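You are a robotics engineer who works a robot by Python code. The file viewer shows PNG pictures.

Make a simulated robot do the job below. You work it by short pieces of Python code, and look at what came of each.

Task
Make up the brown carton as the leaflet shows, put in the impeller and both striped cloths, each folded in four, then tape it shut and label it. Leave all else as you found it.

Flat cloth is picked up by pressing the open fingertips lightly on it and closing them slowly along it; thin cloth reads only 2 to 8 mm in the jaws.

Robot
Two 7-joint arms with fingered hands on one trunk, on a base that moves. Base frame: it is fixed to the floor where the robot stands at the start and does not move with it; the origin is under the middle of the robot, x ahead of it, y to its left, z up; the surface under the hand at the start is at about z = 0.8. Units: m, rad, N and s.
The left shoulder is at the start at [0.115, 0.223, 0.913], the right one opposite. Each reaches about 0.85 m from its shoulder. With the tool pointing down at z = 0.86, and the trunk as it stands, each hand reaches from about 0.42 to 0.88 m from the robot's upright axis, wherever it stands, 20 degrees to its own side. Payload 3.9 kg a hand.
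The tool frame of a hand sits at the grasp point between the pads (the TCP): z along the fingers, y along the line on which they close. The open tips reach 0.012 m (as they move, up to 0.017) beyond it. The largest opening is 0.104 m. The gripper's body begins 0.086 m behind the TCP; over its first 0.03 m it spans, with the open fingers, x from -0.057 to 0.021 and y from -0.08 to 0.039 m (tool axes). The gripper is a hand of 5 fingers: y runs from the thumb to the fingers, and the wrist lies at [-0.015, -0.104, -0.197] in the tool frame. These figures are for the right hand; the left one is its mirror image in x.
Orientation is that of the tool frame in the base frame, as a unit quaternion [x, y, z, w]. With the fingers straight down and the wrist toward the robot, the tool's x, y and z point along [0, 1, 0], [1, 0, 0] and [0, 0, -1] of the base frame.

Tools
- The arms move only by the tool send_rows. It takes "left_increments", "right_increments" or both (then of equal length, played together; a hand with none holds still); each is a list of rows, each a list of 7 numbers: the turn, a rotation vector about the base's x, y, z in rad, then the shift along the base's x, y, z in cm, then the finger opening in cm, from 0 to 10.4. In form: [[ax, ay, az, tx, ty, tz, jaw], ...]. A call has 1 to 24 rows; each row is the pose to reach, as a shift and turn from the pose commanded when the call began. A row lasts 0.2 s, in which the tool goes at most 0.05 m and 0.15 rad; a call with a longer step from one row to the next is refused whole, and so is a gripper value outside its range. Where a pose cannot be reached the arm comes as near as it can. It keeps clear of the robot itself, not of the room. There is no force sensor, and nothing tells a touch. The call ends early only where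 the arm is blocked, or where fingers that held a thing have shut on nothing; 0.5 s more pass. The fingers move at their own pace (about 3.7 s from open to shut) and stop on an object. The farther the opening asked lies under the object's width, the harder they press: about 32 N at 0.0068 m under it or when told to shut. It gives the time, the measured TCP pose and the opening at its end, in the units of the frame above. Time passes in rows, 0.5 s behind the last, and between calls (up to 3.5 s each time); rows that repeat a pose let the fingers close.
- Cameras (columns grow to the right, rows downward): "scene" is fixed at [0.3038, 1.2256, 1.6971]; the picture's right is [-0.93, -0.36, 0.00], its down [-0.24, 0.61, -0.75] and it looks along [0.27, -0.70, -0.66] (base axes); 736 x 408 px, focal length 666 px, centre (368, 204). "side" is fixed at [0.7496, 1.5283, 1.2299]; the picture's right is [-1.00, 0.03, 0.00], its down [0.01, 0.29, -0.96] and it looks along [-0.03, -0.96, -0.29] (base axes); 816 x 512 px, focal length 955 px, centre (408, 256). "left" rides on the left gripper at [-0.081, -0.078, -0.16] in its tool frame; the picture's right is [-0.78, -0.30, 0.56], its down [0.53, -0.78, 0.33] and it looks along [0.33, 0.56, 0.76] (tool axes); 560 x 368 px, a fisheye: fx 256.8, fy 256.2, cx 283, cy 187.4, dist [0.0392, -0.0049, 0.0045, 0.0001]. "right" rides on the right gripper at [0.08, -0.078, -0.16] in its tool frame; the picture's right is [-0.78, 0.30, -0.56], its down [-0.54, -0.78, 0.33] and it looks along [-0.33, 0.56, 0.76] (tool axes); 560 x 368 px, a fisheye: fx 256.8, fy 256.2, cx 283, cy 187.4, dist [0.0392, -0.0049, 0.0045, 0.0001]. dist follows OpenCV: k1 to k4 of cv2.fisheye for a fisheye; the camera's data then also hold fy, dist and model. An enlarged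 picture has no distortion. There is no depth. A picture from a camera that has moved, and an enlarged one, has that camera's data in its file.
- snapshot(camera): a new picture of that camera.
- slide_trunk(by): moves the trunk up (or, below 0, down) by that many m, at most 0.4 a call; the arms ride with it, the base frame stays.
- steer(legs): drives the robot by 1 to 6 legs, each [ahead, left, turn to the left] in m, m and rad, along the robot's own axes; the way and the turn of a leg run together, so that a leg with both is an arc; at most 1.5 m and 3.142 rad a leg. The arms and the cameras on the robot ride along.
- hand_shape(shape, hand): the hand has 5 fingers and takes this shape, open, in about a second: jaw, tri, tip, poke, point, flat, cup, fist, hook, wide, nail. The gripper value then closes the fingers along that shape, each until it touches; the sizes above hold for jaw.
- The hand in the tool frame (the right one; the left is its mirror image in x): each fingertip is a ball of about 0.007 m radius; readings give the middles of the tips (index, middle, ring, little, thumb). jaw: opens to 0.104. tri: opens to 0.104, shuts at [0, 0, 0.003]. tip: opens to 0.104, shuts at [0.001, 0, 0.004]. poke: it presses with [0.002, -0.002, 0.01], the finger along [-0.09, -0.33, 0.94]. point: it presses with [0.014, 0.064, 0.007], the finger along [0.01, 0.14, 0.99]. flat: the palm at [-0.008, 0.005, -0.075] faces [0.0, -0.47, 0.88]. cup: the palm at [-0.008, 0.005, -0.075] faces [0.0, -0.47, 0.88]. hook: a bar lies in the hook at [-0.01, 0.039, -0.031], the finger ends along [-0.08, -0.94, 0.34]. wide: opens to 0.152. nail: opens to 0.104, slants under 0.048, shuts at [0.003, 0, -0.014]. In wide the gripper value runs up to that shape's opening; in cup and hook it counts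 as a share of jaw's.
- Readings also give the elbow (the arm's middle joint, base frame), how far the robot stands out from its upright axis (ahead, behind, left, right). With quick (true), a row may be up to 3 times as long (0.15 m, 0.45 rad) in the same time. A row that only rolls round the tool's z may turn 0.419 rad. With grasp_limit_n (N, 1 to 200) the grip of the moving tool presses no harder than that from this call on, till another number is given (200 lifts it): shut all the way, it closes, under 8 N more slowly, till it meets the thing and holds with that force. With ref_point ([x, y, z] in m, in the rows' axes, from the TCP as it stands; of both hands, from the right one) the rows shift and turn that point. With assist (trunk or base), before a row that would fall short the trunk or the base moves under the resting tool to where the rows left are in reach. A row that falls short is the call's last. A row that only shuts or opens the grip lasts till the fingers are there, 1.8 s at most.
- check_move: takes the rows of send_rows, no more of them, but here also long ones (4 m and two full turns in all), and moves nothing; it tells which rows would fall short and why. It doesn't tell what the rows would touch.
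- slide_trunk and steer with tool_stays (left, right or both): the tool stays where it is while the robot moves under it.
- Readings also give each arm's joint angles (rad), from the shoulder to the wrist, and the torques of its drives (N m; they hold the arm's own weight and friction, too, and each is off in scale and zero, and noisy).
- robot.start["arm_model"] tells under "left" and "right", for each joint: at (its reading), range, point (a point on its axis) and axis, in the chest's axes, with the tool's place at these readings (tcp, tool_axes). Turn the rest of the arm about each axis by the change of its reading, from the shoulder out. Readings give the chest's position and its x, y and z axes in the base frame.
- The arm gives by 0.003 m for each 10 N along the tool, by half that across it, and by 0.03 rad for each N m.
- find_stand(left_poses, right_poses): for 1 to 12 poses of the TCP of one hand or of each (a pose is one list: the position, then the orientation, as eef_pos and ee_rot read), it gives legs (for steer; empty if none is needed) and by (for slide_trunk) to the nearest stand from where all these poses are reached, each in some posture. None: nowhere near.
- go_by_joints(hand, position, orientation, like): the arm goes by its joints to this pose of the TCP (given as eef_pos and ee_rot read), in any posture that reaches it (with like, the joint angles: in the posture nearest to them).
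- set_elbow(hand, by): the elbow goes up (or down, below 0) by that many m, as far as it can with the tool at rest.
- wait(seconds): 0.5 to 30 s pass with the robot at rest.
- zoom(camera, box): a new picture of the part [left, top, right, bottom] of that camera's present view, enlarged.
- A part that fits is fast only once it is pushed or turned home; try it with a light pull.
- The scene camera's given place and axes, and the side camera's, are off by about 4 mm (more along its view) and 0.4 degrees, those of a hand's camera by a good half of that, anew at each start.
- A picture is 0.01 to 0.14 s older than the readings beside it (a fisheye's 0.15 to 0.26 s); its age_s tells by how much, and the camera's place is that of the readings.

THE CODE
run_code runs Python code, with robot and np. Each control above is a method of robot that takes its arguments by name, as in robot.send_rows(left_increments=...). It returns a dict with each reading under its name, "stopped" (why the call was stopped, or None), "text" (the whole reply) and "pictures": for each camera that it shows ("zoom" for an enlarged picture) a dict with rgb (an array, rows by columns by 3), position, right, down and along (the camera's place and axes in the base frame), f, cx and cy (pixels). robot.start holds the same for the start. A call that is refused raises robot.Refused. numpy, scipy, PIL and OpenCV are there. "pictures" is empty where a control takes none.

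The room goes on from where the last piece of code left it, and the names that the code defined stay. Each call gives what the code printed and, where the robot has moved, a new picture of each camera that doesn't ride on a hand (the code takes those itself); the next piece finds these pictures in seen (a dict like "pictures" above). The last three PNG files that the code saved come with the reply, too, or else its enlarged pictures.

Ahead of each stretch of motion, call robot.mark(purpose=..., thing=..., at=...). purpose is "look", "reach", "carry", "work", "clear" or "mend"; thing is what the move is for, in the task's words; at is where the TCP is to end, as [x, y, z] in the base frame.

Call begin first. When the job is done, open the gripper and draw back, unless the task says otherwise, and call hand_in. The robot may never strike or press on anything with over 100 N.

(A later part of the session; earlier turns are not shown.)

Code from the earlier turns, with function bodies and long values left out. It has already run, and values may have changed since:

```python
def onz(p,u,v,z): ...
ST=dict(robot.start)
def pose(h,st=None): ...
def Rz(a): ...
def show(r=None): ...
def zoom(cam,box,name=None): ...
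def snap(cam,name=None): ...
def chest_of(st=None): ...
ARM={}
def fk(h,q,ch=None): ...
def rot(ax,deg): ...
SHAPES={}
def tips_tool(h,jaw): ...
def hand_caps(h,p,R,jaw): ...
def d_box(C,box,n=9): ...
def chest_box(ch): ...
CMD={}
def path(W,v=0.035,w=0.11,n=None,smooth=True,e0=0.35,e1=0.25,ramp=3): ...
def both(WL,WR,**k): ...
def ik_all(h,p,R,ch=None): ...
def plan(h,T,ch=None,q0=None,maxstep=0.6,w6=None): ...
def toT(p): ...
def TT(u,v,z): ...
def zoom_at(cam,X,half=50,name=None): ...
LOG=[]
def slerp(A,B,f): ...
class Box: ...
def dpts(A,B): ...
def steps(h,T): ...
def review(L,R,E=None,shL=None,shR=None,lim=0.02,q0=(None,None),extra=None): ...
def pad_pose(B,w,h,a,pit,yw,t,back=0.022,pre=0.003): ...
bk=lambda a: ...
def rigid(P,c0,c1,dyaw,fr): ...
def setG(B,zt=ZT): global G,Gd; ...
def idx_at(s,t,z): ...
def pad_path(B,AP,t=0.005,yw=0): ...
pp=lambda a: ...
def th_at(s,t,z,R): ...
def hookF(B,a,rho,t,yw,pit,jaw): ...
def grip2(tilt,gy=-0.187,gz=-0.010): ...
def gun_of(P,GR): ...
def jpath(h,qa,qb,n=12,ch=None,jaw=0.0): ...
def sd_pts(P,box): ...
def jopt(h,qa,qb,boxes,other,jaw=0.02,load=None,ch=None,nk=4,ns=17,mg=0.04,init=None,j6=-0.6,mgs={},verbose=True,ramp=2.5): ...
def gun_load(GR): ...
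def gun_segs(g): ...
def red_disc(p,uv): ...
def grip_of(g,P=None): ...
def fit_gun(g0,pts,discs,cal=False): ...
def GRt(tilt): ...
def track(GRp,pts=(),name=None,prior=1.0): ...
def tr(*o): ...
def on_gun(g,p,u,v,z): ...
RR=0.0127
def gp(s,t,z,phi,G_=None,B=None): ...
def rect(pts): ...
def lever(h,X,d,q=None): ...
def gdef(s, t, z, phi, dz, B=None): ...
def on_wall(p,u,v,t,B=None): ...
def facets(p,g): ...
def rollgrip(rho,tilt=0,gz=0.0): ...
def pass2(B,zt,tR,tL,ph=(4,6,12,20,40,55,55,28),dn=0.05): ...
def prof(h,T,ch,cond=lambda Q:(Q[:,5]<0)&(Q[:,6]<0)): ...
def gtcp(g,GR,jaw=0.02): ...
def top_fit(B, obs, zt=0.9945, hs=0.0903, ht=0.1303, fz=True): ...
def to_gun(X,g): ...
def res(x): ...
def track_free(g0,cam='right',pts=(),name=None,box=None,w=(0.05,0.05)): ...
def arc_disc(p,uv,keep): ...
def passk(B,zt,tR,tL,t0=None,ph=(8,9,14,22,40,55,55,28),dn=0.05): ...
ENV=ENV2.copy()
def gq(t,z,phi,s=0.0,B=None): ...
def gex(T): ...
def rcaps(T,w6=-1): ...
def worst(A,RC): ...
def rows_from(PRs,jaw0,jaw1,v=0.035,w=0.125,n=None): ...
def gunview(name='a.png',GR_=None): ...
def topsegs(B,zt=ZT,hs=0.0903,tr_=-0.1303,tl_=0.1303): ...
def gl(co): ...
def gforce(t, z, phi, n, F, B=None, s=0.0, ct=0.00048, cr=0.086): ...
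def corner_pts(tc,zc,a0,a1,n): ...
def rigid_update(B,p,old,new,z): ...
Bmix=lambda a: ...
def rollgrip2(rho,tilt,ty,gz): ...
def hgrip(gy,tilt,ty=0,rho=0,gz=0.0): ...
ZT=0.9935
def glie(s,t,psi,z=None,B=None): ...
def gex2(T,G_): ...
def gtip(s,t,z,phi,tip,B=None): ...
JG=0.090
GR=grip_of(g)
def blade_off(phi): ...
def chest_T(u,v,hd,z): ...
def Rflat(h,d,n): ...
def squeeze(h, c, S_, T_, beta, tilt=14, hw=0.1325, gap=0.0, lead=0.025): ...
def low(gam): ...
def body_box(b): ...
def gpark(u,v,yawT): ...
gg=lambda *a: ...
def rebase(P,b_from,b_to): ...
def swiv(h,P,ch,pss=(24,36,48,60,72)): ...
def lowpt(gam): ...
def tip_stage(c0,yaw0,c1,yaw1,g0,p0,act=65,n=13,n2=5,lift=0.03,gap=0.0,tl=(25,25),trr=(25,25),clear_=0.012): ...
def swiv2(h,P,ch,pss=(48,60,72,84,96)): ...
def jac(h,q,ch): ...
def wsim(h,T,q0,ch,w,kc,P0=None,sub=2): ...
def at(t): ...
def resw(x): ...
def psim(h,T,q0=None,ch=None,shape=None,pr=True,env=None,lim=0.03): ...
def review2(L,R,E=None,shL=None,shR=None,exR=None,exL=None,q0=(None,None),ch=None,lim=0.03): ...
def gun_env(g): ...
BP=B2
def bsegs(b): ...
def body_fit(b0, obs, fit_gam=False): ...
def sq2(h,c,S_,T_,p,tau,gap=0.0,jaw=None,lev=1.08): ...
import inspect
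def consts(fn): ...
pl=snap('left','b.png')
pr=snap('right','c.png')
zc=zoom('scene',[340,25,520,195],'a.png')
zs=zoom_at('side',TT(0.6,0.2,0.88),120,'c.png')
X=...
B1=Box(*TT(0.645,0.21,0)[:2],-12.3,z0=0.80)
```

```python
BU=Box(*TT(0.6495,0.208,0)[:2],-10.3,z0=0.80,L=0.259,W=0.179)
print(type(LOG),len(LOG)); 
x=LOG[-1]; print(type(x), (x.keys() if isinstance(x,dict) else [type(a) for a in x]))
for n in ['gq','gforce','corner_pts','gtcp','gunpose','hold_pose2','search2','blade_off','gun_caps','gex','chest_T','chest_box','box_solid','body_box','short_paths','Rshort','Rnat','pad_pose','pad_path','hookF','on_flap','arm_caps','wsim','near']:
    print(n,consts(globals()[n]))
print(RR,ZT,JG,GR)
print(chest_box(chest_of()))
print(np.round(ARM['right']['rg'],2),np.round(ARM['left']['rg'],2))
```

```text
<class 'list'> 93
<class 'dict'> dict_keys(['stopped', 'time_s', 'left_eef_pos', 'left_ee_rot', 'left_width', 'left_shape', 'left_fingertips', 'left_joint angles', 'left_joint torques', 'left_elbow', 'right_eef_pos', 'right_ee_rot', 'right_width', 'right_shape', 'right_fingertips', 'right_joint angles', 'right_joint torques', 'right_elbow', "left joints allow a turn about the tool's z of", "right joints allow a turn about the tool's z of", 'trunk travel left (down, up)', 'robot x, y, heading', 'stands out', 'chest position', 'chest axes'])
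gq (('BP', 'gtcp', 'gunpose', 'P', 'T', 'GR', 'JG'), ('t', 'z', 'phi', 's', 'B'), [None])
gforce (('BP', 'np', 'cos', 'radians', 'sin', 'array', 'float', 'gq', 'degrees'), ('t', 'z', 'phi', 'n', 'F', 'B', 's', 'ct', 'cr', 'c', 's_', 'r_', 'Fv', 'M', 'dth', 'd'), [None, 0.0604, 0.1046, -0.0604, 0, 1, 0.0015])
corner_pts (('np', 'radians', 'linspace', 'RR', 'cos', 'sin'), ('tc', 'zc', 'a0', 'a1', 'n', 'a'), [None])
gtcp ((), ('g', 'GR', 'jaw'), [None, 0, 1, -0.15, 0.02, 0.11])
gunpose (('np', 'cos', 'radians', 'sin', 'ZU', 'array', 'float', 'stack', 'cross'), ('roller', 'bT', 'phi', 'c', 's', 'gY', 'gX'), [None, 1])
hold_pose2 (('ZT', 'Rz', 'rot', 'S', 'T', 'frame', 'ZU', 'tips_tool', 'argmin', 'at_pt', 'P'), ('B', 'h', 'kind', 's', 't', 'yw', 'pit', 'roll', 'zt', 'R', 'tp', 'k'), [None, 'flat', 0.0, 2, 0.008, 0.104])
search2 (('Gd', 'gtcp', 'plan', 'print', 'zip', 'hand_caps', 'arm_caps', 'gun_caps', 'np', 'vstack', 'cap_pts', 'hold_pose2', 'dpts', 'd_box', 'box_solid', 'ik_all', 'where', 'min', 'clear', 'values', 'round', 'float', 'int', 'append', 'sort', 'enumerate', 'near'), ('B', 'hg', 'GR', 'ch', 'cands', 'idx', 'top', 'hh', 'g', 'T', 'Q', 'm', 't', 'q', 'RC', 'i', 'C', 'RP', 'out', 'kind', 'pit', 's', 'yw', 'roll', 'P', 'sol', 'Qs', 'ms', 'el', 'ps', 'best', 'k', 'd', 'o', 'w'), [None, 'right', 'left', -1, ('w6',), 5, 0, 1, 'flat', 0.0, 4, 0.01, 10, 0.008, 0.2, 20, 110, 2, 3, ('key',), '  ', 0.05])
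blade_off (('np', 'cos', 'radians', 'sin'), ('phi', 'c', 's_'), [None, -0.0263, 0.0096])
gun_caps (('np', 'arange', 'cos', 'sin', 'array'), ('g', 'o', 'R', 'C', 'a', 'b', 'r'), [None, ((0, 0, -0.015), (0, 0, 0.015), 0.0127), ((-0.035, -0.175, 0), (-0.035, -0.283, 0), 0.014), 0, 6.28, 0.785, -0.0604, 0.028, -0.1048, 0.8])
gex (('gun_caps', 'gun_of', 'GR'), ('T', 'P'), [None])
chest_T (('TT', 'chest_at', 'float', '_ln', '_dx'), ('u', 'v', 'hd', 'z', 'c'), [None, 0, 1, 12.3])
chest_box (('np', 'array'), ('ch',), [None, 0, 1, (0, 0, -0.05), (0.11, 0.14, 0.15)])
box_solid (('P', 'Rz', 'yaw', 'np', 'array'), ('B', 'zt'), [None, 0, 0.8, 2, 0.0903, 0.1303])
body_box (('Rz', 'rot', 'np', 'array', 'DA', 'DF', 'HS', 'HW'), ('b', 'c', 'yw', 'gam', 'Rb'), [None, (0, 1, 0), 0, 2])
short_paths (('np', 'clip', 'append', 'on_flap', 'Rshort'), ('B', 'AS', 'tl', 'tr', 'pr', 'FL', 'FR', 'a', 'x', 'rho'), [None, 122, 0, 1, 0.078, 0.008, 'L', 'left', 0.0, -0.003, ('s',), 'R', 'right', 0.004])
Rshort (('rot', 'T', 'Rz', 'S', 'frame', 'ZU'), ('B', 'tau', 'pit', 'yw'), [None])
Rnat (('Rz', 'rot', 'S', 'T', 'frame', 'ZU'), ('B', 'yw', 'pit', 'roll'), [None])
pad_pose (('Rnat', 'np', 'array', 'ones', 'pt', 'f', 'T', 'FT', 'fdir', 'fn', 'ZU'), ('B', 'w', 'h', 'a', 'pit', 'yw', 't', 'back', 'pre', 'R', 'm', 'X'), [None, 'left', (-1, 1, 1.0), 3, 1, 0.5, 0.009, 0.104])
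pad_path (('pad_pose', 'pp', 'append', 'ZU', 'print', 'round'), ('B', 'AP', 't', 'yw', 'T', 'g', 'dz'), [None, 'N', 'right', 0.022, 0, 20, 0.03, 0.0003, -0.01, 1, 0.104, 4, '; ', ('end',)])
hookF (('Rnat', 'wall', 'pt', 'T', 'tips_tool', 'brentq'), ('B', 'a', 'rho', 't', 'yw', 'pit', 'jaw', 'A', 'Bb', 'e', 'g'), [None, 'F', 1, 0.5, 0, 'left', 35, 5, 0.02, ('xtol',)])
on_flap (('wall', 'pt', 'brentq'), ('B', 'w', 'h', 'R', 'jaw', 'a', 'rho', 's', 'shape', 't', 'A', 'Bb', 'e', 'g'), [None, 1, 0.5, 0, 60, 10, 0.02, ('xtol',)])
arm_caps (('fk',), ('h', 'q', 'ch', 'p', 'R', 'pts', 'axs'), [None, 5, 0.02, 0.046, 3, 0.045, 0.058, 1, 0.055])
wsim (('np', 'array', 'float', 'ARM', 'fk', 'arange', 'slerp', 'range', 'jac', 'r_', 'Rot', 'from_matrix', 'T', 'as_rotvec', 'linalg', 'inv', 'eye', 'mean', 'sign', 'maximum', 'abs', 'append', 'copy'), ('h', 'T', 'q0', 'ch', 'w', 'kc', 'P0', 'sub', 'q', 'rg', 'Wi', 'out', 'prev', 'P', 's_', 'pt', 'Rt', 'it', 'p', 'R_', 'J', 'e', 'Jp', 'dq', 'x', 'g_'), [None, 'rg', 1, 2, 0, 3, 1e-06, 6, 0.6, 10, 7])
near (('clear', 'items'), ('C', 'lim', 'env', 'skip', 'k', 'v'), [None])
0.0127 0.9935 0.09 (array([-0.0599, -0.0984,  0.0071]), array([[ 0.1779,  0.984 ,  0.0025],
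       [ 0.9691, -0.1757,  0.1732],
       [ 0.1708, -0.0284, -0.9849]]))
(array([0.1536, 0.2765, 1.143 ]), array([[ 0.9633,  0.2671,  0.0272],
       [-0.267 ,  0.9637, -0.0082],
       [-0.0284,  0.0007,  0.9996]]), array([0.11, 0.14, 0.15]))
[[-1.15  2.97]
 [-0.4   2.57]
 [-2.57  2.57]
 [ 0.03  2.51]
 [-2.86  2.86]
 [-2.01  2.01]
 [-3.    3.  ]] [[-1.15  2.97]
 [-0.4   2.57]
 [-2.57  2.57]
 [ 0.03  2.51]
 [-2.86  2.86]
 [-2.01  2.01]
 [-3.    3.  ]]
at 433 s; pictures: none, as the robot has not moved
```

```python
for i,x in enumerate(LOG):
    b=x['robot x, y, heading']
    print(i,round(x['time_s'],1),'base',np.round(toT([b[0],b[1],0])[:2],3),round(np.degrees(b[2])+12.3,1),'ch %.3f'%x['chest position'][2],'L',np.round(toT(x['left_eef_pos']),3),x['left_shape'],round(x['left_width'],3),'R',np.round(toT(x['right_eef_pos']),3),x['right_shape'],round(x['right_width'],3),'' if not x['stopped'] else 'STOP')
```

```text
18 198.5 base [0.116 0.302] -3.4 ch 1.228 L [0.732 0.21  1.001] jaw 0.094 R [0.685 0.167 1.018] jaw 0.0 
19 201.5 base [0.116 0.302] -3.4 ch 1.228 L [0.68  0.181 1.   ] jaw 0.094 R [0.562 0.137 1.018] jaw 0.0 
20 205.2 base [0.116 0.302] -3.4 ch 1.228 L [0.671 0.184 1.054] jaw 0.097 R [0.562 0.137 1.018] jaw 0.0 
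21 206.4 base [0.116 0.302] -3.4 ch 1.228 L [0.671 0.184 1.054] jaw 0.097 R [0.562 0.137 1.018] flat 0.0 
22 214.0 base [0.116 0.302] -3.4 ch 1.228 L [0.726 0.209 1.056] jaw 0.097 R [0.562 0.137 1.018] flat 0.0 
23 220.8 base [0.116 0.302] -3.4 ch 1.227 L [0.733 0.206 1.   ] jaw 0.093 R [0.63  0.163 0.99 ] flat 0.0 
24 223.4 base [0.116 0.302] -3.4 ch 1.227 L [0.733 0.205 1.   ] jaw 0.092 R [0.647 0.174 0.943] flat 0.096 
25 228.3 base [0.116 0.302] -3.4 ch 1.227 L [0.754 0.296 1.043] jaw 0.094 R [0.621 0.133 0.936] flat 0.096 
26 230.4 base [0.116 0.302] -3.4 ch 1.227 L [0.689 0.251 1.069] jaw 0.088 R [0.621 0.133 0.936] flat 0.096 
27 233.5 base [0.116 0.302] -3.4 ch 1.227 L [0.653 0.223 1.032] jaw 0.078 R [0.621 0.133 0.934] flat 0.0 
28 237.5 base [0.116 0.302] -3.4 ch 1.227 L [0.66  0.227 1.005] jaw 0.056 R [0.474 0.138 0.95 ] flat 0.0 
29 238.4 base [0.116 0.302] -3.4 ch 1.227 L [0.658 0.224 1.004] jaw 0.041 R [0.477 0.14  0.959] jaw 0.098 
30 247.7 base [0.116 0.302] -3.4 ch 1.228 L [0.659 0.227 1.004] jaw 0.049 R [0.505 0.159 1.012] jaw 0.096 
31 256.1 base [0.116 0.302] -3.4 ch 1.228 L [0.671 0.235 1.005] jaw 0.049 R [0.457 0.367 0.882] jaw 0.051 
32 259.2 base [0.116 0.302] -3.4 ch 1.228 L [0.671 0.235 1.005] jaw 0.049 R [0.454 0.382 0.833] jaw 0.012 
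33 260.7 base [0.116 0.302] -3.4 ch 1.228 L [0.672 0.235 1.005] jaw 0.049 R [0.454 0.382 0.863] jaw 0.01 
34 262.9 base [0.116 0.302] -3.4 ch 1.227 L [0.672 0.235 1.005] jaw 0.049 R [0.435 0.349 0.986] jaw 0.01 
35 267.3 base [0.116 0.302] -3.4 ch 1.226 L [0.672 0.235 1.005] jaw 0.049 R [0.46  0.168 1.047] jaw 0.01 
36 272.2 base [0.116 0.302] -3.4 ch 1.228 L [0.672 0.235 1.005] jaw 0.049 R [ 0.752 -0.009  1.227] jaw 0.01 
37 274.8 base [0.116 0.302] -3.4 ch 1.228 L [0.672 0.235 1.005] jaw 0.049 R [0.761 0.061 1.137] jaw 0.01 
38 276.8 base [0.116 0.302] -3.4 ch 1.228 L [0.673 0.235 1.005] jaw 0.049 R [0.763 0.061 1.158] jaw 0.01 
39 278.9 base [0.116 0.302] -3.4 ch 1.228 L [0.673 0.235 1.005] jaw 0.049 R [0.773 0.045 1.135] jaw 0.01 
40 280.9 base [0.116 0.302] -3.4 ch 1.228 L [0.673 0.235 1.005] jaw 0.049 R [0.769 0.054 1.177] jaw 0.01 
41 283.8 base [0.116 0.302] -3.4 ch 1.229 L [0.672 0.235 1.005] jaw 0.049 R [0.724 0.12  1.195] jaw 0.01 
42 285.5 base [0.116 0.302] -3.4 ch 1.229 L [0.672 0.235 1.005] jaw 0.049 R [0.725 0.119 1.22 ] jaw 0.01 
43 286.8 base [0.116 0.302] -3.4 ch 1.228 L [0.672 0.235 1.005] jaw 0.049 R [0.735 0.096 1.233] jaw 0.01 
44 288.2 base [0.116 0.302] -3.4 ch 1.228 L [0.672 0.235 1.005] jaw 0.049 R [0.75  0.076 1.226] jaw 0.01 
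45 290.3 base [0.116 0.302] -3.4 ch 1.228 L [0.673 0.236 1.018] jaw 0.053 R [0.751 0.075 1.225] jaw 0.01 
46 294.7 base [0.116 0.302] -3.4 ch 1.228 L [0.68  0.224 1.346] jaw 0.068 R [0.683 0.172 1.215] jaw 0.009 
47 296.4 base [0.116 0.302] -3.4 ch 1.228 L [0.693 0.162 1.307] jaw 0.056 R [0.683 0.171 1.215] jaw 0.009 
48 298.7 base [0.116 0.302] -3.4 ch 1.228 L [0.689 0.163 1.302] jaw 0.025 R [0.683 0.171 1.216] jaw 0.009 
49 300.3 base [0.116 0.302] -3.4 ch 1.228 L [0.689 0.162 1.302] jaw 0.025 R [0.683 0.172 1.215] jaw 0.054 
50 302.8 base [0.116 0.302] -3.4 ch 1.229 L [0.689 0.163 1.302] jaw 0.025 R [0.635 0.119 1.122] jaw 0.1 
51 303.7 base [0.116 0.302] -3.4 ch 1.229 L [0.689 0.163 1.302] jaw 0.025 R [0.635 0.12  1.121] wide 0.149 
52 306.9 base [0.116 0.302] -3.4 ch 1.229 L [0.69  0.163 1.302] jaw 0.025 R [0.694 0.157 1.122] wide 0.102 
53 311.2 base [0.116 0.302] -3.4 ch 1.228 L [0.649 0.231 1.338] jaw 0.06 R [0.694 0.157 1.123] wide 0.093 
54 316.0 base [0.116 0.302] -3.4 ch 1.229 L [0.723 0.243 1.041] jaw 0.0 R [0.757 0.044 1.141] wide 0.093 
55 318.2 base [0.116 0.302] -3.4 ch 1.128 L [0.723 0.243 1.042] jaw 0.0 R [0.757 0.044 1.142] wide 0.094 
56 320.8 base [0.116 0.302] -3.4 ch 1.127 L [0.723 0.243 1.004] jaw 0.0 R [0.778 0.014 1.054] wide 0.094 
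57 322.3 base [0.116 0.302] -3.4 ch 1.127 L [0.722 0.244 1.001] jaw 0.0 R [0.775 0.018 1.051] wide 0.094 
58 323.7 base [0.116 0.302] -3.4 ch 1.127 L [0.721 0.243 1.   ] jaw 0.0 R [0.775 0.018 1.06 ] wide 0.094 
59 327.0 base [0.116 0.302] -3.4 ch 1.127 L [0.721 0.244 1.   ] jaw 0.0 R [0.718 0.105 1.119] wide 0.094 
60 330.3 base [0.116 0.302] -3.4 ch 1.127 L [0.721 0.244 0.999] jaw 0.0 R [0.588 0.313 1.114] wide 0.094 
61 333.5 base [0.116 0.302] -3.4 ch 1.127 L [0.722 0.243 1.   ] jaw 0.0 R [0.574 0.337 1.048] wide 0.087 STOP
62 338.1 base [0.116 0.302] -3.4 ch 1.127 L [0.722 0.244 1.   ] jaw 0.0 R [0.566 0.345 0.968] wide 0.125 
63 344.4 base [0.116 0.302] -3.4 ch 1.127 L [0.721 0.244 1.   ] jaw 0.0 R [0.605 0.377 0.971] wide 0.12 
64 348.1 base [0.116 0.302] -3.4 ch 1.126 L [0.722 0.245 1.   ] jaw 0.0 R [0.555 0.411 0.896] wide 0.053 
65 352.2 base [0.116 0.302] -3.4 ch 1.126 L [0.722 0.245 1.   ] jaw 0.0 R [0.591 0.426 0.89 ] wide 0.012 
66 356.9 base [0.116 0.302] -3.4 ch 1.127 L [0.722 0.244 1.   ] jaw 0.0 R [0.61  0.259 1.198] wide 0.012 
67 360.3 base [0.116 0.302] -3.4 ch 1.127 L [0.722 0.244 1.   ] jaw 0.0 R [0.748 0.163 1.203] wide 0.011 
68 363.8 base [0.116 0.302] -3.4 ch 1.127 L [0.722 0.244 1.   ] jaw 0.0 R [0.757 0.101 1.024] wide 0.01 
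69 368.8 base [0.116 0.302] -3.4 ch 1.126 L [0.722 0.244 1.001] jaw 0.0 R [0.675 0.136 1.072] wide 0.15 
70 372.1 base [0.116 0.302] -3.4 ch 1.127 L [0.721 0.244 1.001] jaw 0.0 R [0.674 0.134 1.032] wide 0.102 
71 373.4 base [0.116 0.302] -3.4 ch 1.127 L [0.722 0.244 1.001] jaw 0.0 R [0.674 0.135 1.064] wide 0.102 
72 376.7 base [0.116 0.302] -3.4 ch 1.127 L [0.722 0.244 1.001] jaw 0.0 R [0.656 0.157 1.158] wide 0.102 
73 379.9 base [0.116 0.302] -3.4 ch 1.127 L [0.722 0.244 1.001] jaw 0.0 R [0.613 0.275 1.137] wide 0.101 
74 381.8 base [0.116 0.302] -3.4 ch 1.127 L [0.722 0.244 1.001] jaw 0.0 R [0.581 0.328 1.104] wide 0.101 
75 383.0 base [0.116 0.302] -3.4 ch 1.127 L [0.722 0.244 1.001] jaw 0.0 R [0.581 0.327 1.081] wide 0.102 
76 384.6 base [0.116 0.302] -3.4 ch 1.127 L [0.722 0.245 1.   ] jaw 0.0 R [0.583 0.324 1.046] wide 0.102 
77 386.2 base [0.116 0.302] -3.4 ch 1.127 L [0.722 0.245 0.999] jaw 0.0 R [0.583 0.319 1.082] wide 0.102 
78 388.5 base [0.116 0.302] -3.4 ch 1.126 L [0.722 0.245 0.999] jaw 0.0 R [0.602 0.291 1.05 ] wide 0.102 
79 389.8 base [0.116 0.302] -3.4 ch 1.126 L [0.722 0.245 0.999] jaw 0.0 R [0.581 0.324 1.062] wide 0.102 
80 391.2 base [0.116 0.302] -3.4 ch 1.192 L [0.722 0.243 1.056] jaw 0.0 R [0.582 0.323 1.126] wide 0.102 
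81 396.5 base [0.116 0.302] -3.4 ch 1.192 L [0.703 0.325 1.049] jaw 0.006 R [0.616 0.073 1.159] wide 0.102 
82 401.0 base [0.116 0.302] -3.4 ch 1.193 L [0.674 0.372 0.951] jaw 0.014 R [ 0.58  -0.163  0.878] wide 0.102 
83 404.9 base [0.116 0.302] -3.4 ch 1.192 L [0.598 0.308 0.931] jaw 0.016 R [ 0.58  -0.163  0.888] wide 0.128 
84 409.5 base [0.116 0.302] -3.4 ch 1.193 L [0.599 0.308 0.93 ] jaw 0.016 R [0.784 0.015 0.932] wide 0.015 
85 411.3 base [0.116 0.302] -3.4 ch 1.192 L [0.617 0.279 0.932] jaw 0.015 R [0.773 0.039 0.932] wide 0.014 
86 414.4 base [0.116 0.302] -3.4 ch 1.192 L [0.655 0.353 0.962] jaw 0.016 R [0.672 0.065 0.961] wide 0.011 
87 416.2 base [0.116 0.302] -3.4 ch 1.192 L [0.716 0.359 0.902] jaw 0.015 R [0.715 0.071 0.902] wide 0.014 
88 420.0 base [0.116 0.302] -3.4 ch 1.192 L [0.72  0.382 0.894] jaw 0.014 R [0.72  0.049 0.893] wide 0.014 
89 424.1 base [0.116 0.302] -3.4 ch 1.193 L [0.652 0.355 0.91 ] jaw 0.016 R [0.652 0.067 0.91 ] wide 0.014 
90 428.0 base [0.116 0.302] -3.4 ch 1.192 L [0.63  0.35  0.894] jaw 0.028 R [0.635 0.066 0.894] wide 0.029 
91 430.4 base [0.116 0.302] -3.4 ch 1.192 L [0.617 0.352 0.933] jaw 0.028 R [0.618 0.065 0.932] wide 0.03 
92 433.1 base [0.116 0.302] -3.4 ch 1.193 L [0.653 0.354 0.875] jaw 0.032 R [0.653 0.066 0.875] wide 0.027
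at 433 s; pictures: none, as the robot has not moved
```

```python
for i in [56,58,59,60,71,72,73,74,76,79]:
    x=LOG[i]; print(i,np.round(x['right_joint angles'],2),'el',np.round(toT(x['right_elbow']),3),'| L',np.round(x['left_joint angles'],2),np.round(toT(x['left_elbow']),3))
ZTOP=0.905
def tape_keys(B,zt=ZTOP,p0=7,p1=55):
    w=0.1315
    K_=[(-w-RR,zt-0.05,p0),(-w-RR,zt-0.02,p0+2),(-w-RR*0.7,zt+RR*0.7,p0+5),(-0.10,zt+RR,p0+9),(-0.05,zt+RR,24),(0,zt+RR,32),(0.06,zt+RR,41),(0.12,zt+RR,49),(w+RR+0.005,zt+RR,p1-3),(w+RR,zt-0.02,p1),(w+RR,zt-0.055,p1),(w+0.035,zt-0.05,36)]
    return [gq(t,z,ph,0.0,B) for t,z,ph in K_]
import time
t0=time.time()
res=[]
for rel in (0,12,24,36,48):
  for ahead in (0.50,0.56,0.62):
    for left in (-0.22,-0.12,-0.02):
      for cz in (1.04,1.10):
        ch=chest_T(0,0,0,cz)
        c=TT(ahead,left,0); B=Box(c[0],c[1],rel-12.3,z0=0.80,L=0.259,W=0.179)
        T=tape_keys(B)
        Q,m=plan('right',T,ch,w6=-1)[:2]
        if Q is None: continue
        rg=ARM['right']['rg']; Q=np.array(Q); mg=np.minimum(Q-rg[:,0],rg[:,1]-Q).min()
        el=np.array([fk('right',q,ch)[2][3] for q in Q])
        res.append((rel,ahead,left,cz,round(mg,2),round(el[:,2].min(),3),np.round(toT(el[np.argmin(el[:,2])])[:2],2)))
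for r in res: print(r)
print(time.time()-t0)
```

```text
56 [ 1.21  0.66 -0.58  0.89  2.25 -1.32 -2.69] el [ 0.371 -0.128  1.026] | L [ 1.01  0.19 -0.44  1.11  1.9  -1.05 -0.99] [0.431 0.563 0.944]
58 [ 1.2   0.66 -0.56  0.92  2.25 -1.31 -2.66] el [ 0.37  -0.128  1.025] | L [ 0.99  0.19 -0.44  1.11  1.91 -1.05 -1.  ] [0.428 0.563 0.941]
59 [ 1.21  0.79 -0.66  1.47  2.1  -1.04 -2.4 ] el [ 0.344 -0.157  1.034] | L [ 1.    0.19 -0.44  1.11  1.91 -1.05 -1.01] [0.428 0.562 0.941]
60 [ 1.46  0.59 -1.06  2.17  1.09 -1.01 -1.47] el [ 0.404 -0.104  1.079] | L [ 0.99  0.19 -0.44  1.1   1.91 -1.05 -1.01] [0.428 0.561 0.94 ]
71 [ 1.49  0.57 -0.84  1.43  1.41 -1.53  0.12] el [ 0.407 -0.102  1.093] | L [ 0.99  0.19 -0.44  1.11  1.91 -1.05 -1.01] [0.428 0.562 0.941]
72 [ 1.37  0.6  -0.53  1.56  1.75 -1.39 -1.17] el [ 0.394 -0.113  1.064] | L [ 0.99  0.19 -0.44  1.11  1.91 -1.05 -1.01] [0.428 0.562 0.941]
73 [ 1.32  0.51 -0.75  2.06  1.22 -1.27 -1.75] el [ 0.407 -0.085  1.043] | L [ 0.99  0.19 -0.44  1.11  1.91 -1.05 -1.01] [0.428 0.561 0.941]
74 [ 1.32  0.4  -0.89  2.17  1.   -1.32 -1.6 ] el [ 0.422 -0.05   1.035] | L [ 0.99  0.19 -0.44  1.11  1.91 -1.05 -1.01] [0.428 0.561 0.941]
76 [ 1.21  0.45 -0.99  2.2   0.86 -1.25 -1.66] el [ 0.404 -0.064  1.004] | L [ 0.99  0.19 -0.43  1.11  1.91 -1.05 -1.01] [0.428 0.561 0.941]
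79 [ 1.14  0.48 -0.88  2.18  1.02 -1.1  -1.61] el [ 0.392 -0.075  0.991] | L [ 0.99  0.18 -0.43  1.1   1.91 -1.06 -1.02] [0.428 0.56  0.939]
(0, 0.5, -0.22, 1.04, np.float64(0.07), np.float64(0.873), array([ 0.09, -0.51]))
(0, 0.5, -0.22, 1.1, np.float64(0.09), np.float64(0.872), array([ 0.09, -0.46]))
(0, 0.5, -0.12, 1.04, np.float64(0.06), np.float64(0.876), array([ 0.1 , -0.51]))
(0, 0.5, -0.12, 1.1, np.float64(0.1), np.float64(0.872), array([ 0.11, -0.45]))
(0, 0.5, -0.02, 1.04, np.float64(0.03), np.float64(0.882), array([ 0.17, -0.49]))
(0, 0.5, -0.02, 1.1, np.float64(0.09), np.float64(0.942), array([ 0.08, -0.51]))
(0, 0.56, -0.22, 1.04, np.float64(0.27), np.float64(0.872), array([ 0.32, -0.35]))
(0, 0.56, -0.22, 1.1, np.float64(0.31), np.float64(0.871), array([ 0.25, -0.33]))
(0, 0.56, -0.12, 1.04, np.float64(0.26), np.float64(0.88), array([ 0.15, -0.5 ]))
(0, 0.56, -0.12, 1.1, np.float64(0.31), np.float64(0.873), array([ 0.09, -0.46]))
(0, 0.56, -0.02, 1.04, np.float64(0.24), np.float64(0.946), array([ 0.15, -0.53]))
(0, 0.56, -0.02, 1.1, np.float64(0.29), np.float64(0.972), array([ 0.13, -0.51]))
(0, 0.62, -0.22, 1.04, np.float64(0.45), np.float64(0.871), array([ 0.24, -0.45]))
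(0, 0.62, -0.22, 1.1, np.float64(0.54), np.float64(0.872), array([ 0.16, -0.43]))
(0, 0.62, -0.12, 1.04, np.float64(0.38), np.float64(0.87), array([ 0.18, -0.48]))
(0, 0.62, -0.12, 1.1, np.float64(0.4), np.float64(0.871), array([ 0.15, -0.44]))
(0, 0.62, -0.02, 1.04, np.float64(0.28), np.float64(0.949), array([ 0.2 , -0.51]))
(0, 0.62, -0.02, 1.1, np.float64(0.27), np.float64(0.977), array([ 0.18, -0.5 ]))
(12, 0.5, -0.22, 1.1, np.float64(0.06), np.float64(0.874), array([ 0.16, -0.43]))
(12, 0.5, -0.12, 1.04, np.float64(0.11), np.float64(0.87), array([ 0.1 , -0.51]))
(12, 0.5, -0.12, 1.1, np.float64(0.14), np.float64(0.875), array([ 0.27, -0.3 ]))
(12, 0.5, -0.02, 1.04, np.float64(0.16), np.float64(0.875), array([ 0.14, -0.5 ]))
(12, 0.5, -0.02, 1.1, np.float64(0.21), np.float64(0.874), array([ 0.18, -0.42]))
(12, 0.56, -0.22, 1.04, np.float64(0.19), np.float64(0.871), array([ 0.16, -0.49]))
(12, 0.56, -0.22, 1.1, np.float64(0.27), np.float64(0.872), array([ 0.2, -0.4]))
(12, 0.56, -0.12, 1.04, np.float64(0.31), np.float64(0.872), array([ 0.25, -0.44]))
(12, 0.56, -0.12, 1.1, np.float64(0.34), np.float64(0.877), array([ 0.24, -0.36]))
(12, 0.56, -0.02, 1.04, np.float64(0.35), np.float64(0.878), array([ 0.3 , -0.39]))
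(12, 0.56, -0.02, 1.1, np.float64(0.33), np.float64(0.879), array([ 0.16, -0.44]))
(12, 0.62, -0.22, 1.04, np.float64(0.4), np.float64(0.872), array([ 0.23, -0.46]))
(12, 0.62, -0.22, 1.1, np.float64(0.42), np.float64(0.882), array([ 0.25, -0.35]))
(12, 0.62, -0.12, 1.04, np.float64(0.52), np.float64(0.878), array([ 0.21, -0.47]))
(12, 0.62, -0.12, 1.1, np.float64(0.47), np.float64(0.871), array([ 0.28, -0.26]))
(12, 0.62, -0.02, 1.04, np.float64(0.35), np.float64(0.875), array([ 0.25, -0.44]))
(12, 0.62, -0.02, 1.1, np.float64(0.34), np.float64(0.871), array([ 0.21, -0.39]))
(24, 0.5, -0.12, 1.04, np.float64(0.03), np.float64(0.871), array([ 0.26, -0.43]))
(24, 0.5, -0.12, 1.1, np.float64(0.1), np.float64(0.872), array([ 0.21, -0.39]))
(24, 0.5, -0.02, 1.04, np.float64(0.22), np.float64(0.877), array([ 0.35, -0.23]))
(24, 0.5, -0.02, 1.1, np.float64(0.25), np.float64(0.878), array([ 0.28, -0.25]))
(24, 0.56, -0.22, 1.04, np.float64(0.09), np.float64(0.876), array([ 0.24, -0.45]))
(24, 0.56, -0.22, 1.1, np.float64(0.16), np.float64(0.882), array([ 0.22, -0.39]))
(24, 0.56, -0.12, 1.04, np.float64(0.22), np.float64(0.87), array([ 0.26, -0.43]))
(24, 0.56, -0.12, 1.1, np.float64(0.3), np.float64(0.884), array([ 0.26, -0.34]))
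(24, 0.56, -0.02, 1.04, np.float64(0.4), np.float64(0.873), array([ 0.3 , -0.38]))
(24, 0.56, -0.02, 1.1, np.float64(0.37), np.float64(0.874), array([ 0.28, -0.24]))
(24, 0.62, -0.22, 1.04, np.float64(0.3), np.float64(0.887), array([ 0.28, -0.43]))
(24, 0.62, -0.22, 1.1, np.float64(0.03), np.float64(0.88), array([ 0.23, -0.39]))
(24, 0.62, -0.12, 1.04, np.float64(0.42), np.float64(0.876), array([ 0.29, -0.4 ]))
(24, 0.62, -0.12, 1.1, np.float64(0.34), np.float64(0.88), array([ 0.27, -0.32]))
(24, 0.62, -0.02, 1.04, np.float64(0.4), np.float64(0.876), array([ 0.28, -0.41]))
(24, 0.62, -0.02, 1.1, np.float64(0.39), np.float64(0.89), array([ 0.3 , -0.24]))
(36, 0.5, -0.12, 1.1, np.float64(0.0), np.float64(0.873), array([ 0.22, -0.39]))
(36, 0.5, -0.02, 1.04, np.float64(0.14), np.float64(0.871), array([ 0.24, -0.44]))
(36, 0.5, -0.02, 1.1, np.float64(0.2), np.float64(0.873), array([ 0.25, -0.35]))
(36, 0.56, -0.22, 1.04, np.float64(0.04), np.float64(0.879), array([ 0.24, -0.45]))
(36, 0.56, -0.12, 1.04, np.float64(0.12), np.float64(0.871), array([ 0.3 , -0.39]))
(36, 0.56, -0.12, 1.1, np.float64(0.19), np.float64(0.88), array([ 0.25, -0.35]))
(36, 0.56, -0.02, 1.04, np.float64(0.31), np.float64(0.874), array([ 0.3 , -0.39]))
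(36, 0.56, -0.02, 1.1, np.float64(0.38), np.float64(0.887), array([ 0.28, -0.3 ]))
(36, 0.62, -0.12, 1.04, np.float64(0.2), np.float64(0.882), array([ 0.31, -0.38]))
(36, 0.62, -0.02, 1.04, np.float64(0.4), np.float64(0.879), array([ 0.34, -0.29]))
(36, 0.62, -0.02, 1.1, np.float64(0.16), np.float64(0.885), array([ 0.29, -0.28]))
(48, 0.5, -0.02, 1.04, np.float64(0.04), np.float64(0.872), array([ 0.31, -0.37]))
(48, 0.5, -0.02, 1.1, np.float64(0.1), np.float64(0.871), array([ 0.26, -0.3 ]))
(48, 0.56, -0.12, 1.04, np.float64(0.06), np.float64(0.879), array([ 0.27, -0.43]))
(48, 0.56, -0.02, 1.04, np.float64(0.21), np.float64(0.891), array([ 0.33, -0.35]))
(48, 0.56, -0.02, 1.1, np.float64(0.03), np.float64(0.882), array([ 0.27, -0.31]))
1.3157439231872559
at 433 s; pictures: none, as the robot has not moved
```

```python
BP_old=BP; BP=BU
def Rdown(yawT,pit=0,roll=0):
    # fingers down, wrist toward robot at yawT=0 (table frame); pit>0 fingers point forward (+y tool side)
    R0=np.array([[0,1,0],[1,0,0],[0,0,-1.]]).T
    return Rz(yawT-12.3)@rot((0,1,0),-pit)@rot((1,0,0),roll)@R0
print(np.round(Rdown(12.3,30),2))
EB=BU.env()
def clr(h,p,R,jaw,E=EB):
    C=hand_caps(h,p,R,jaw); d={k:d_box(C,b) for k,b in E.items()}; k=min(d,key=d.get); return d[k],k
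for h in ('right','left'):
  for te in (0.066,-0.066):
    out=[]
    for yw in range(-120,121,10):
        best=max(((clr(h,BU.P(s,te,0.837),Rdown(yw+2),0.04),s) for s in (-0.028,-0.014,0,0.014,0.028)),key=lambda x:x[0][0])
        out.append((yw,round(best[0][0],3),best[0][1],best[1]))
    print(h,te,[o for o in out if o[1]>-0.004])
for h in ('left','right'):
    p,R=pose(h)[:2]; print(h,np.round(Rz(12.3)@R,2))
print(SHAPES.keys())
zi=zoom_at('scene',[0.486,0.066,0.82],28,'a.png'); zs=zoom_at('side',[0.486,0.066,0.82],45,'b.png')
```

```text
[[ 0.    0.87  0.5 ]
 [ 1.    0.    0.  ]
 [ 0.    0.5  -0.87]]
right 0.066 [(80, np.float64(-0.002), 'F', 0.028), (90, np.float64(-0.0), 'wL', 0.014)]
right -0.066 [(-100, np.float64(-0.002), 'N', -0.028), (-90, np.float64(-0.0), 'wR', -0.014), (-10, np.float64(-0.002), 'N', 0.028), (0, np.float64(-0.002), 'wF', 0.028)]
left 0.066 [(0, np.float64(-0.002), 'wF', 0.028), (10, np.float64(-0.002), 'N', 0.028), (90, np.float64(-0.0), 'wL', -0.028), (100, np.float64(-0.002), 'N', -0.028)]
left -0.066 [(-90, np.float64(-0.0), 'wR', 0.028), (-80, np.float64(-0.002), 'F', 0.028)]
left [[-0.36  0.8  -0.48]
 [ 0.9   0.16 -0.41]
 [-0.25 -0.58 -0.77]]
right [[ 0.37  0.8  -0.47]
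 [ 0.89 -0.16  0.42]
 [ 0.26 -0.58 -0.78]]
dict_keys(['flat', 'jaw', 'wide'])
at 433 s; pictures: a.png, b.png
```

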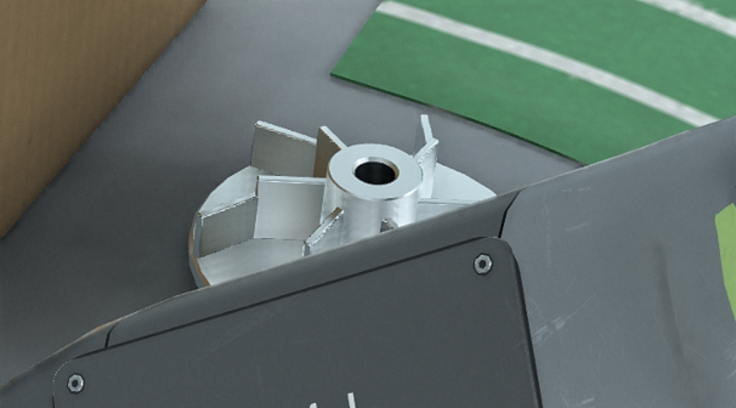

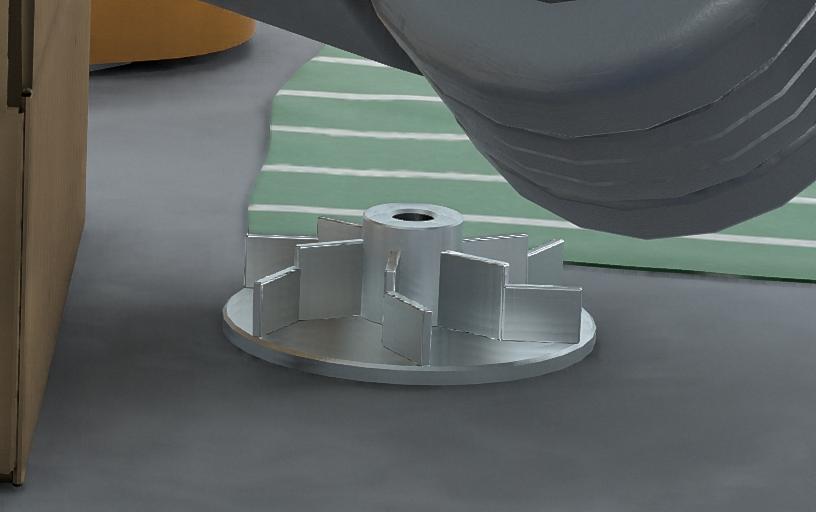

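```python
Hc=tr((zi,375,171),(zs,412,215)); print(Hc,toT(Hc))
a=tr((zi,259,178),(zs,297,246)); print('V1',a,toT(a)-toT(Hc))
a=tr((zi,321,128),(zs,319,218)); print('V5',a,toT(a)-toT(Hc))
a=tr((zi,437,140),(zs,526,235)); print('V4',a,toT(a)-toT(Hc))
a=tr((zi,258,122),(zs,247,234)); print('V5o',a,toT(a)-toT(Hc))
for nm,uv in dict(V1=(297,246),V1i=(362,240),V2=(388,270),V2i=(395,252),V3=(507,263),V3i=(443,252),V4=(526,235),V5=(319,218)).items():
    d=toT(onz(zs,*uv,0.8265))-toT(onz(zs,412,215,0.8335)); print(nm,np.round(d[:2],4),round(np.degrees(np.arctan2(d[1],d[0]))),round(np.hypot(*d[:2]),4))
for nm,uv in dict(V1=(259,178),V1i=(326,181),V2=(305,247),V2i=(341,210),V3i=(386,222),V4=(437,140),V5=(321,128)).items():
    d=toT(onz(zi,*uv,0.8265))-toT(onz(zi,375,171,0.8335)); print(nm,np.round(d[:2],4),round(np.degrees(np.arctan2(d[1],d[0]))),round(np.hypot(*d[:2]),4))
print(np.round(tips_tool('right',0.028),4)); print(np.round(tips_tool('right',0.05),4))
R=pose('right')[1]; print(np.round((np.array(ST['right_fingertips'])-pose('right')[0])@R,4) if np.abs(np.array(ST['right_fingertips'])).max()>0.3 else ST['right_fingertips'])
```

```text
[0.4861 0.0662 0.833 ] [0.4609 0.1683 0.833 ]
V1 [0.5191 0.0724 0.8259] [ 0.0309  0.013  -0.0071]
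V5 [0.5081 0.0406 0.8254] [ 0.0269 -0.0203 -0.0076]
V4 [0.462  0.0576 0.8327] [-0.0218 -0.0136 -0.0004]
V5o [0.528  0.0369 0.8198] [ 0.0472 -0.0197 -0.0132]
V1 [0.0309 0.0132] 23 0.0336
V1i [0.0134 0.0035] 15 0.0139
V2 [0.0047 0.0335] 82 0.0338
V2i [0.0037 0.0145] 76 0.0149
V3 [-0.0272  0.0202] 143 0.0339
V3i [-0.0094  0.012 ] 128 0.0152
V4 [-0.0316 -0.0104] -162 0.0333
V5 [ 0.0268 -0.018 ] -34 0.0323
V1 [0.0308 0.0132] 23 0.0335
V1i [0.0135 0.0036] 15 0.0139
V2 [0.0043 0.0358] 83 0.0361
V2i [0.0034 0.014 ] 76 0.0144
V3i [-0.0102  0.012 ] 131 0.0157
V4 [-0.0053 -0.0331] -99 0.0336
V5 [ 0.0266 -0.0195] -36 0.033
[[ 0.006   0.0207  0.0037]
 [-0.011   0.021   0.004 ]
 [-0.0273  0.022   0.    ]
 [-0.0423  0.0227 -0.0139]
 [ 0.     -0.0217  0.0027]]
[[ 0.006   0.0315  0.0035]
 [-0.011   0.032   0.004 ]
 [-0.0275  0.033   0.    ]
 [-0.0425  0.0326 -0.0154]
 [ 0.     -0.0325  0.0025]]
[[0.0046, 0.0195, 0.0024], [-0.0102, 0.0206, 0.0037], [-0.0284, 0.0225, 0.0003], [-0.0425, 0.0246, -0.0115], [-0.0035, -0.0227, 0.0027]]
at 433 s; pictures: none, as the robot has not moved
```

```python
IMP=np.array([0.4861,0.0662,0.0])
Rg_=Rdown(49); Pg_=(IMP+[0,0,0.828],Rg_,0.041)
for h,yw in (('right',49),('right',109),('right',-11),('left',-11),('left',-71)):
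    s=ik_all(h,IMP+[0,0,0.828],Rdown(yw))
    if s is None: print(h,yw,None); continue
    Qs,ms,el,ps=s
    k=np.where(Qs[:,5]<0)[0]
    if len(k): j=k[np.argmax(ms[k])]; print(h,yw,len(k),round(ms[j],2),np.round(Qs[j],2),np.round(toT(el[j]),2))
for te in (0.066,0.058,0.05):
  for s in (0.012,0.018,0.024):
    for yw in (82,88,94):
        C=hand_caps('right',BU.P(s,te,0.832),Rdown(yw+2),0.04); print(te,s,yw,{k:round(d_box(C,b),3) for k,b in EB.items() if d_box(C,b)<0.02})
for c in hand_caps('right',np.zeros(3),np.eye(3),0.03): print([np.round(x,3) for x in c])
```

```text
right 49 19 0.35 [ 0.09  0.26 -0.23  2.17  0.62 -1.57 -0.42] [ 0.15 -0.    0.88]
right 109 20 0.72 [ 0.89  0.76 -1.16  1.79  1.64 -1.26 -1.13] [ 0.3  -0.15  1.03]
right -11 20 0.25 [ 0.1   0.25 -0.6   2.26 -0.2  -1.71  0.73] [0.15 0.   0.87]
left -11 25 0.41 [ 1.24  0.01 -1.81  1.81  0.53 -1.56  1.78] [0.45 0.49 1.07]
left -71 25 0.67 [ 1.07  0.27 -1.53  1.8   0.81 -0.98  0.4 ] [0.42 0.57 1.03]
0.066 0.012 82 {'N': np.float64(-0.009), 'wF': np.float64(0.016), 'F': np.float64(0.015), 'wL': np.float64(0.003), 'L': np.float64(0.012)}
0.066 0.012 88 {'N': np.float64(-0.002), 'wF': np.float64(0.019), 'F': np.float64(0.017), 'wL': np.float64(0.001), 'L': np.float64(0.01)}
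0.066 0.012 94 {'N': np.float64(0.007), 'F': np.float64(0.018), 'wL': np.float64(-0.002), 'L': np.float64(0.008)}
0.066 0.018 82 {'N': np.float64(-0.003), 'wF': np.float64(0.01), 'F': np.float64(0.009), 'wL': np.float64(0.003), 'L': np.float64(0.012)}
0.066 0.018 88 {'N': np.float64(0.004), 'wF': np.float64(0.013), 'F': np.float64(0.011), 'wL': np.float64(0.001), 'L': np.float64(0.01)}
0.066 0.018 94 {'N': np.float64(0.013), 'wF': np.float64(0.016), 'F': np.float64(0.012), 'wL': np.float64(-0.002), 'L': np.float64(0.008)}
0.066 0.024 82 {'N': np.float64(0.002), 'wF': np.float64(0.004), 'F': np.float64(0.003), 'wL': np.float64(0.003), 'L': np.float64(0.012)}
0.066 0.024 88 {'N': np.float64(0.01), 'wF': np.float64(0.007), 'F': np.float64(0.005), 'wL': np.float64(0.001), 'L': np.float64(0.01)}
0.066 0.024 94 {'N': np.float64(0.019), 'wF': np.float64(0.01), 'F': np.float64(0.006), 'wL': np.float64(-0.002), 'L': np.float64(0.008)}
0.058 0.012 82 {'N': np.float64(-0.009), 'wF': np.float64(0.016), 'F': np.float64(0.015), 'wL': np.float64(0.011), 'L': np.float64(0.019)}
0.058 0.012 88 {'N': np.float64(-0.002), 'wF': np.float64(0.019), 'F': np.float64(0.017), 'wL': np.float64(0.009), 'L': np.float64(0.017)}
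0.058 0.012 94 {'N': np.float64(0.007), 'F': np.float64(0.018), 'wL': np.float64(0.006), 'L': np.float64(0.015)}
0.058 0.018 82 {'N': np.float64(-0.003), 'wF': np.float64(0.01), 'F': np.float64(0.009), 'wL': np.float64(0.011), 'L': np.float64(0.019)}
0.058 0.018 88 {'N': np.float64(0.004), 'wF': np.float64(0.013), 'F': np.float64(0.011), 'wL': np.float64(0.009), 'L': np.float64(0.017)}
0.058 0.018 94 {'N': np.float64(0.013), 'wF': np.float64(0.016), 'F': np.float64(0.012), 'wL': np.float64(0.006), 'L': np.float64(0.015)}
0.058 0.024 82 {'N': np.float64(0.002), 'wF': np.float64(0.004), 'F': np.float64(0.003), 'wL': np.float64(0.011), 'L': np.float64(0.019)}
0.058 0.024 88 {'N': np.float64(0.01), 'wF': np.float64(0.007), 'F': np.float64(0.005), 'wL': np.float64(0.009), 'L': np.float64(0.017)}
0.058 0.024 94 {'N': np.float64(0.019), 'wF': np.float64(0.01), 'F': np.float64(0.006), 'wL': np.float64(0.006), 'L': np.float64(0.015)}
0.05 0.012 82 {'N': np.float64(-0.009), 'wF': np.float64(0.016), 'F': np.float64(0.015), 'wL': np.float64(0.019)}
0.05 0.012 88 {'N': np.float64(-0.002), 'wF': np.float64(0.019), 'F': np.float64(0.017), 'wL': np.float64(0.017)}
0.05 0.012 94 {'N': np.float64(0.007), 'F': np.float64(0.018), 'wL': np.float64(0.014)}
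0.05 0.018 82 {'N': np.float64(-0.003), 'wF': np.float64(0.01), 'F': np.float64(0.009), 'wL': np.float64(0.019)}
0.05 0.018 88 {'N': np.float64(0.004), 'wF': np.float64(0.013), 'F': np.float64(0.011), 'wL': np.float64(0.017)}
0.05 0.018 94 {'N': np.float64(0.013), 'wF': np.float64(0.016), 'F': np.float64(0.012), 'wL': np.float64(0.014)}
0.05 0.024 82 {'N': np.float64(0.002), 'wF': np.float64(0.004), 'F': np.float64(0.003), 'wL': np.float64(0.019)}
0.05 0.024 88 {'N': np.float64(0.01), 'wF': np.float64(0.007), 'F': np.float64(0.005), 'wL': np.float64(0.017)}
0.05 0.024 94 {'N': np.float64(0.019), 'wF': np.float64(0.01), 'F': np.float64(0.006), 'wL': np.float64(0.014)}
[array([ 0.004,  0.033, -0.086]), array([ 0.005,  0.046, -0.039]), np.float64(0.009)]
[array([ 0.005,  0.046, -0.039]), array([0.006, 0.022, 0.004]), np.float64(0.008)]
[array([-0.014,  0.035, -0.087]), array([-0.012,  0.049, -0.039]), np.float64(0.009)]
[array([-0.012,  0.049, -0.039]), array([-0.011,  0.022,  0.004]), np.float64(0.008)]
[array([-0.032,  0.032, -0.086]), array([-0.03 ,  0.05 , -0.041]), np.float64(0.009)]
[array([-0.03 ,  0.05 , -0.041]), array([-0.027,  0.023,  0.   ]), np.float64(0.008)]
[array([-0.048,  0.022, -0.083]), array([-0.045,  0.043, -0.049]), np.float64(0.009)]
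[array([-0.045,  0.043, -0.049]), array([-0.042,  0.024, -0.014]), np.float64(0.008)]
[array([-0.003, -0.026, -0.09 ]), array([-0.002, -0.029, -0.048]), np.float64(0.014)]
[array([-0.002, -0.029, -0.048]), array([ 0.   , -0.023,  0.003]), np.float64(0.008)]
[array([ 0.008,  0.026, -0.085]), array([-0.001, -0.042, -0.12 ]), np.float64(0.015)]
[array([-0.018,  0.026, -0.085]), array([-0.017, -0.042, -0.12 ]), np.float64(0.015)]
[array([-0.043,  0.026, -0.085]), array([-0.032, -0.042, -0.12 ]), np.float64(0.015)]
[array([-0.015, -0.064, -0.143]), array([-0.015, -0.08 , -0.164]), np.float64(0.038)]
[array([ 0.08 , -0.085, -0.168]), array([ 0.03 , -0.085, -0.168]), np.float64(0.02)]
at 433 s; pictures: none, as the robot has not moved
```

```python
pL,RL,jL=CMD['left']; pR,RR_,jR=CMD['right']
print(toT(pL),toT(pR),jL,jR)
Tb=BU.T
ENV2=dict(ENV); ENV2.update(EB)
WL=[(pL+Tb*0.03,RL,0.028),(TT(0.64,0.43,0.97),slerp(RL,Rdown(-8),0.4),0.036),(TT(0.57,0.44,1.07),Rdown(-8),0.045)]
for yw in (109,49):
    Rg_=Rdown(yw)
    WR=[(pR-Tb*0.03,RR_,0.028),(TT(0.60,-0.01,0.93),slerp(RR_,Rg_,0.25),0.05),(TT(0.48,0.03,0.95),slerp(RR_,Rg_,0.65),0.08),(IMP+[0,0,0.93],Rg_,0.10)]
    L,R=both(WL,WR)
    print(yw,len(L))
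    sl,sr,dm=review2(L,R,E=ENV2)
    D=path([R[-1],(IMP+[0,0,0.822],Rg_,0.041)])
    review2([L[-1]]*len(D),D,E=ENV2,q0=(sl[-1]['q'] if isinstance(sl[-1],dict) else sl[-1][0],sr[-1]['q'] if isinstance(sr[-1],dict) else sr[-1][0]))
print(type(sl[-1]),len(sl[-1]))
```

```text
[0.6528 0.3506 0.8736] [0.6528 0.0694 0.8736] 0.028 0.028
109 25
left n 25 ikerr 0.0000 margin 0.13 (J6 row 23) elbow z min 0.998 q [ 1.15  0.68 -0.74  2.14  0.9  -1.87  0.92] {}
right n 25 ikerr 0.0000 margin 0.57 (J6 row 7) elbow z min 1.066 q [ 1.02  0.78 -1.04  1.91  1.75 -1.42 -0.95] {'gunroll': (0.017, 3)}
 arms 0.214 row 24 chest 0.197 steps [0.014, 0.043] [0.022, 0.106]
  table [('L', 0.046, 0), ('R', 0.046, 1)]
  wall [('L', 0.215, 1), ('R', 0.214, 1)]
  leaflet [('L', 0.046, 7), ('R', 0.342, 24)]
  stand [('L', 0.083, 4), ('R', 0.341, 24)]
  block [('L', 0.473, 0), ('R', 0.074, 3)]
  imp [('L', 0.177, 0), ('R', 0.086, 24)]
  gunroll [('L', 0.394, 0), ('R', 0.017, 3)]
  gunhandle [('L', 0.573, 0), ('R', 0.19, 5)]
  wN [('L', 0.071, 0), ('R', 0.048, 15)]
  N [('L', 0.073, 0), ('R', 0.005, 16)]
  wF [('L', 0.033, 0), ('R', 0.045, 0)]
  F [('L', 0.036, 0), ('R', 0.047, 0)]
  wL [('L', 0.004, 0), ('R', 0.126, 24)]
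  L [('L', 0.01, 0), ('R', 0.114, 24)]
  wR [('L', 0.263, 0), ('R', 0.006, 0)]
  R [('L', 0.252, 0), ('R', 0.009, 16)]
left n 6 ikerr 0.0000 margin 0.14 (J6 row 0) elbow z min 1.093 q [ 1.19  0.72 -0.8   2.14  0.94 -1.83  0.95] {}
right n 6 ikerr 0.0000 margin 0.60 (J6 row 0) elbow z min 1.026 q [ 0.85  0.75 -1.12  1.78  1.61 -1.28 -1.14] {'imp': (-0.022, 5), 'table': (0.01, 5)}
 arms 0.219 row 0 chest 0.197 steps [0.231, 0.812] [0.221, 2.264]
  table [('L', 0.219, 0), ('R', 0.01, 5)]
  wall [('L', 0.31, 0), ('R', 0.377, 0)]
  leaflet [('L', 0.158, 0), ('R', 0.323, 5)]
  stand [('L', 0.264, 0), ('R', 0.32, 5)]
  block [('L', 0.589, 0), ('R', 0.241, 5)]
  imp [('L', 0.319, 0), ('R', -0.022, 5)]
  gunroll [('L', 0.515, 0), ('R', 0.141, 5)]
  gunhandle [('L', 0.687, 0), ('R', 0.28, 5)]
  wN [('L', 0.188, 0), ('R', 0.05, 5)]
  N [('L', 0.121, 0), ('R', -0.0, 5)]
  wF [('L', 0.224, 0), ('R', 0.199, 5)]
  F [('L', 0.171, 0), ('R', 0.176, 5)]
  wL [('L', 0.184, 0), ('R', 0.117, 3)]
  L [('L', 0.113, 0), ('R', 0.114, 0)]
  wR [('L', 0.382, 0), ('R', 0.066, 5)]
  R [('L', 0.352, 0), ('R', 0.005, 5)]
49 17
left n 17 ikerr 0.0000 margin 0.10 (J6 row 15) elbow z min 0.997 q [ 1.11  0.65 -0.69  2.14  0.87 -1.91  0.89] {}
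right n 17 ikerr 0.0000 margin 0.21 (J4 row 16) elbow z min 1.087 q [ 1.01  0.97 -1.15  2.31  1.06 -1.11  0.37] {'gunroll': (0.021, 2)}
 arms 0.229 row 0 chest 0.132 steps [0.021, 0.067] [0.033, 0.103]
  table [('L', 0.046, 1), ('R', 0.046, 1)]
  wall [('L', 0.215, 0), ('R', 0.214, 0)]
  leaflet [('L', 0.046, 4), ('R', 0.348, 16)]
  stand [('L', 0.084, 2), ('R', 0.344, 16)]
  block [('L', 0.475, 0), ('R', 0.071, 3)]
  imp [('L', 0.179, 0), ('R', 0.086, 16)]
  gunroll [('L', 0.397, 0), ('R', 0.021, 2)]
  gunhandle [('L', 0.575, 0), ('R', 0.183, 4)]
  wN [('L', 0.072, 0), ('R', 0.04, 16)]
  N [('L', 0.074, 0), ('R', 0.008, 11)]
  wF [('L', 0.035, 0), ('R', 0.045, 0)]
  F [('L', 0.039, 0), ('R', 0.047, 0)]
  wL [('L', 0.007, 0), ('R', 0.131, 16)]
  L [('L', 0.012, 0), ('R', 0.122, 16)]
  wR [('L', 0.266, 0), ('R', 0.006, 0)]
  R [('L', 0.254, 0), ('R', 0.011, 11)]
left n 6 ikerr 0.0000 margin 0.11 (J6 row 0) elbow z min 1.083 q [ 1.16  0.69 -0.76  2.14  0.91 -1.86  0.93] {}
right n 6 ikerr 0.0000 margin 0.22 (J4 row 0) elbow z min 1.044 q [ 0.79  0.93 -1.26  2.16  0.8  -0.9   0.32] {'imp': (-0.022, 5), 'table': (0.01, 5)}
 arms 0.237 row 0 chest 0.133 steps [0.231, 0.812] [0.221, 1.326]
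  table [('L', 0.209, 0), ('R', 0.01, 5)]
  wall [('L', 0.31, 0), ('R', 0.408, 0)]
  leaflet [('L', 0.158, 0), ('R', 0.336, 5)]
  stand [('L', 0.264, 0), ('R', 0.332, 5)]
  block [('L', 0.589, 0), ('R', 0.319, 5)]
  imp [('L', 0.319, 0), ('R', -0.022, 5)]
  gunroll [('L', 0.515, 0), ('R', 0.176, 5)]
  gunhandle [('L', 0.687, 0), ('R', 0.324, 5)]
  wN [('L', 0.188, 0), ('R', 0.024, 3)]
  N [('L', 0.121, 0), ('R', 0.02, 0)]
  wF [('L', 0.224, 0), ('R', 0.203, 3)]
  F [('L', 0.171, 0), ('R', 0.199, 0)]
  wL [('L', 0.184, 0), ('R', 0.127, 2)]
  L [('L', 0.113, 0), ('R', 0.122, 0)]
  wR [('L', 0.382, 0), ('R', 0.086, 5)]
  R [('L', 0.352, 0), ('R', 0.085, 1)]
<class 'tuple'> 2
at 433 s; pictures: none, as the robot has not moved
```

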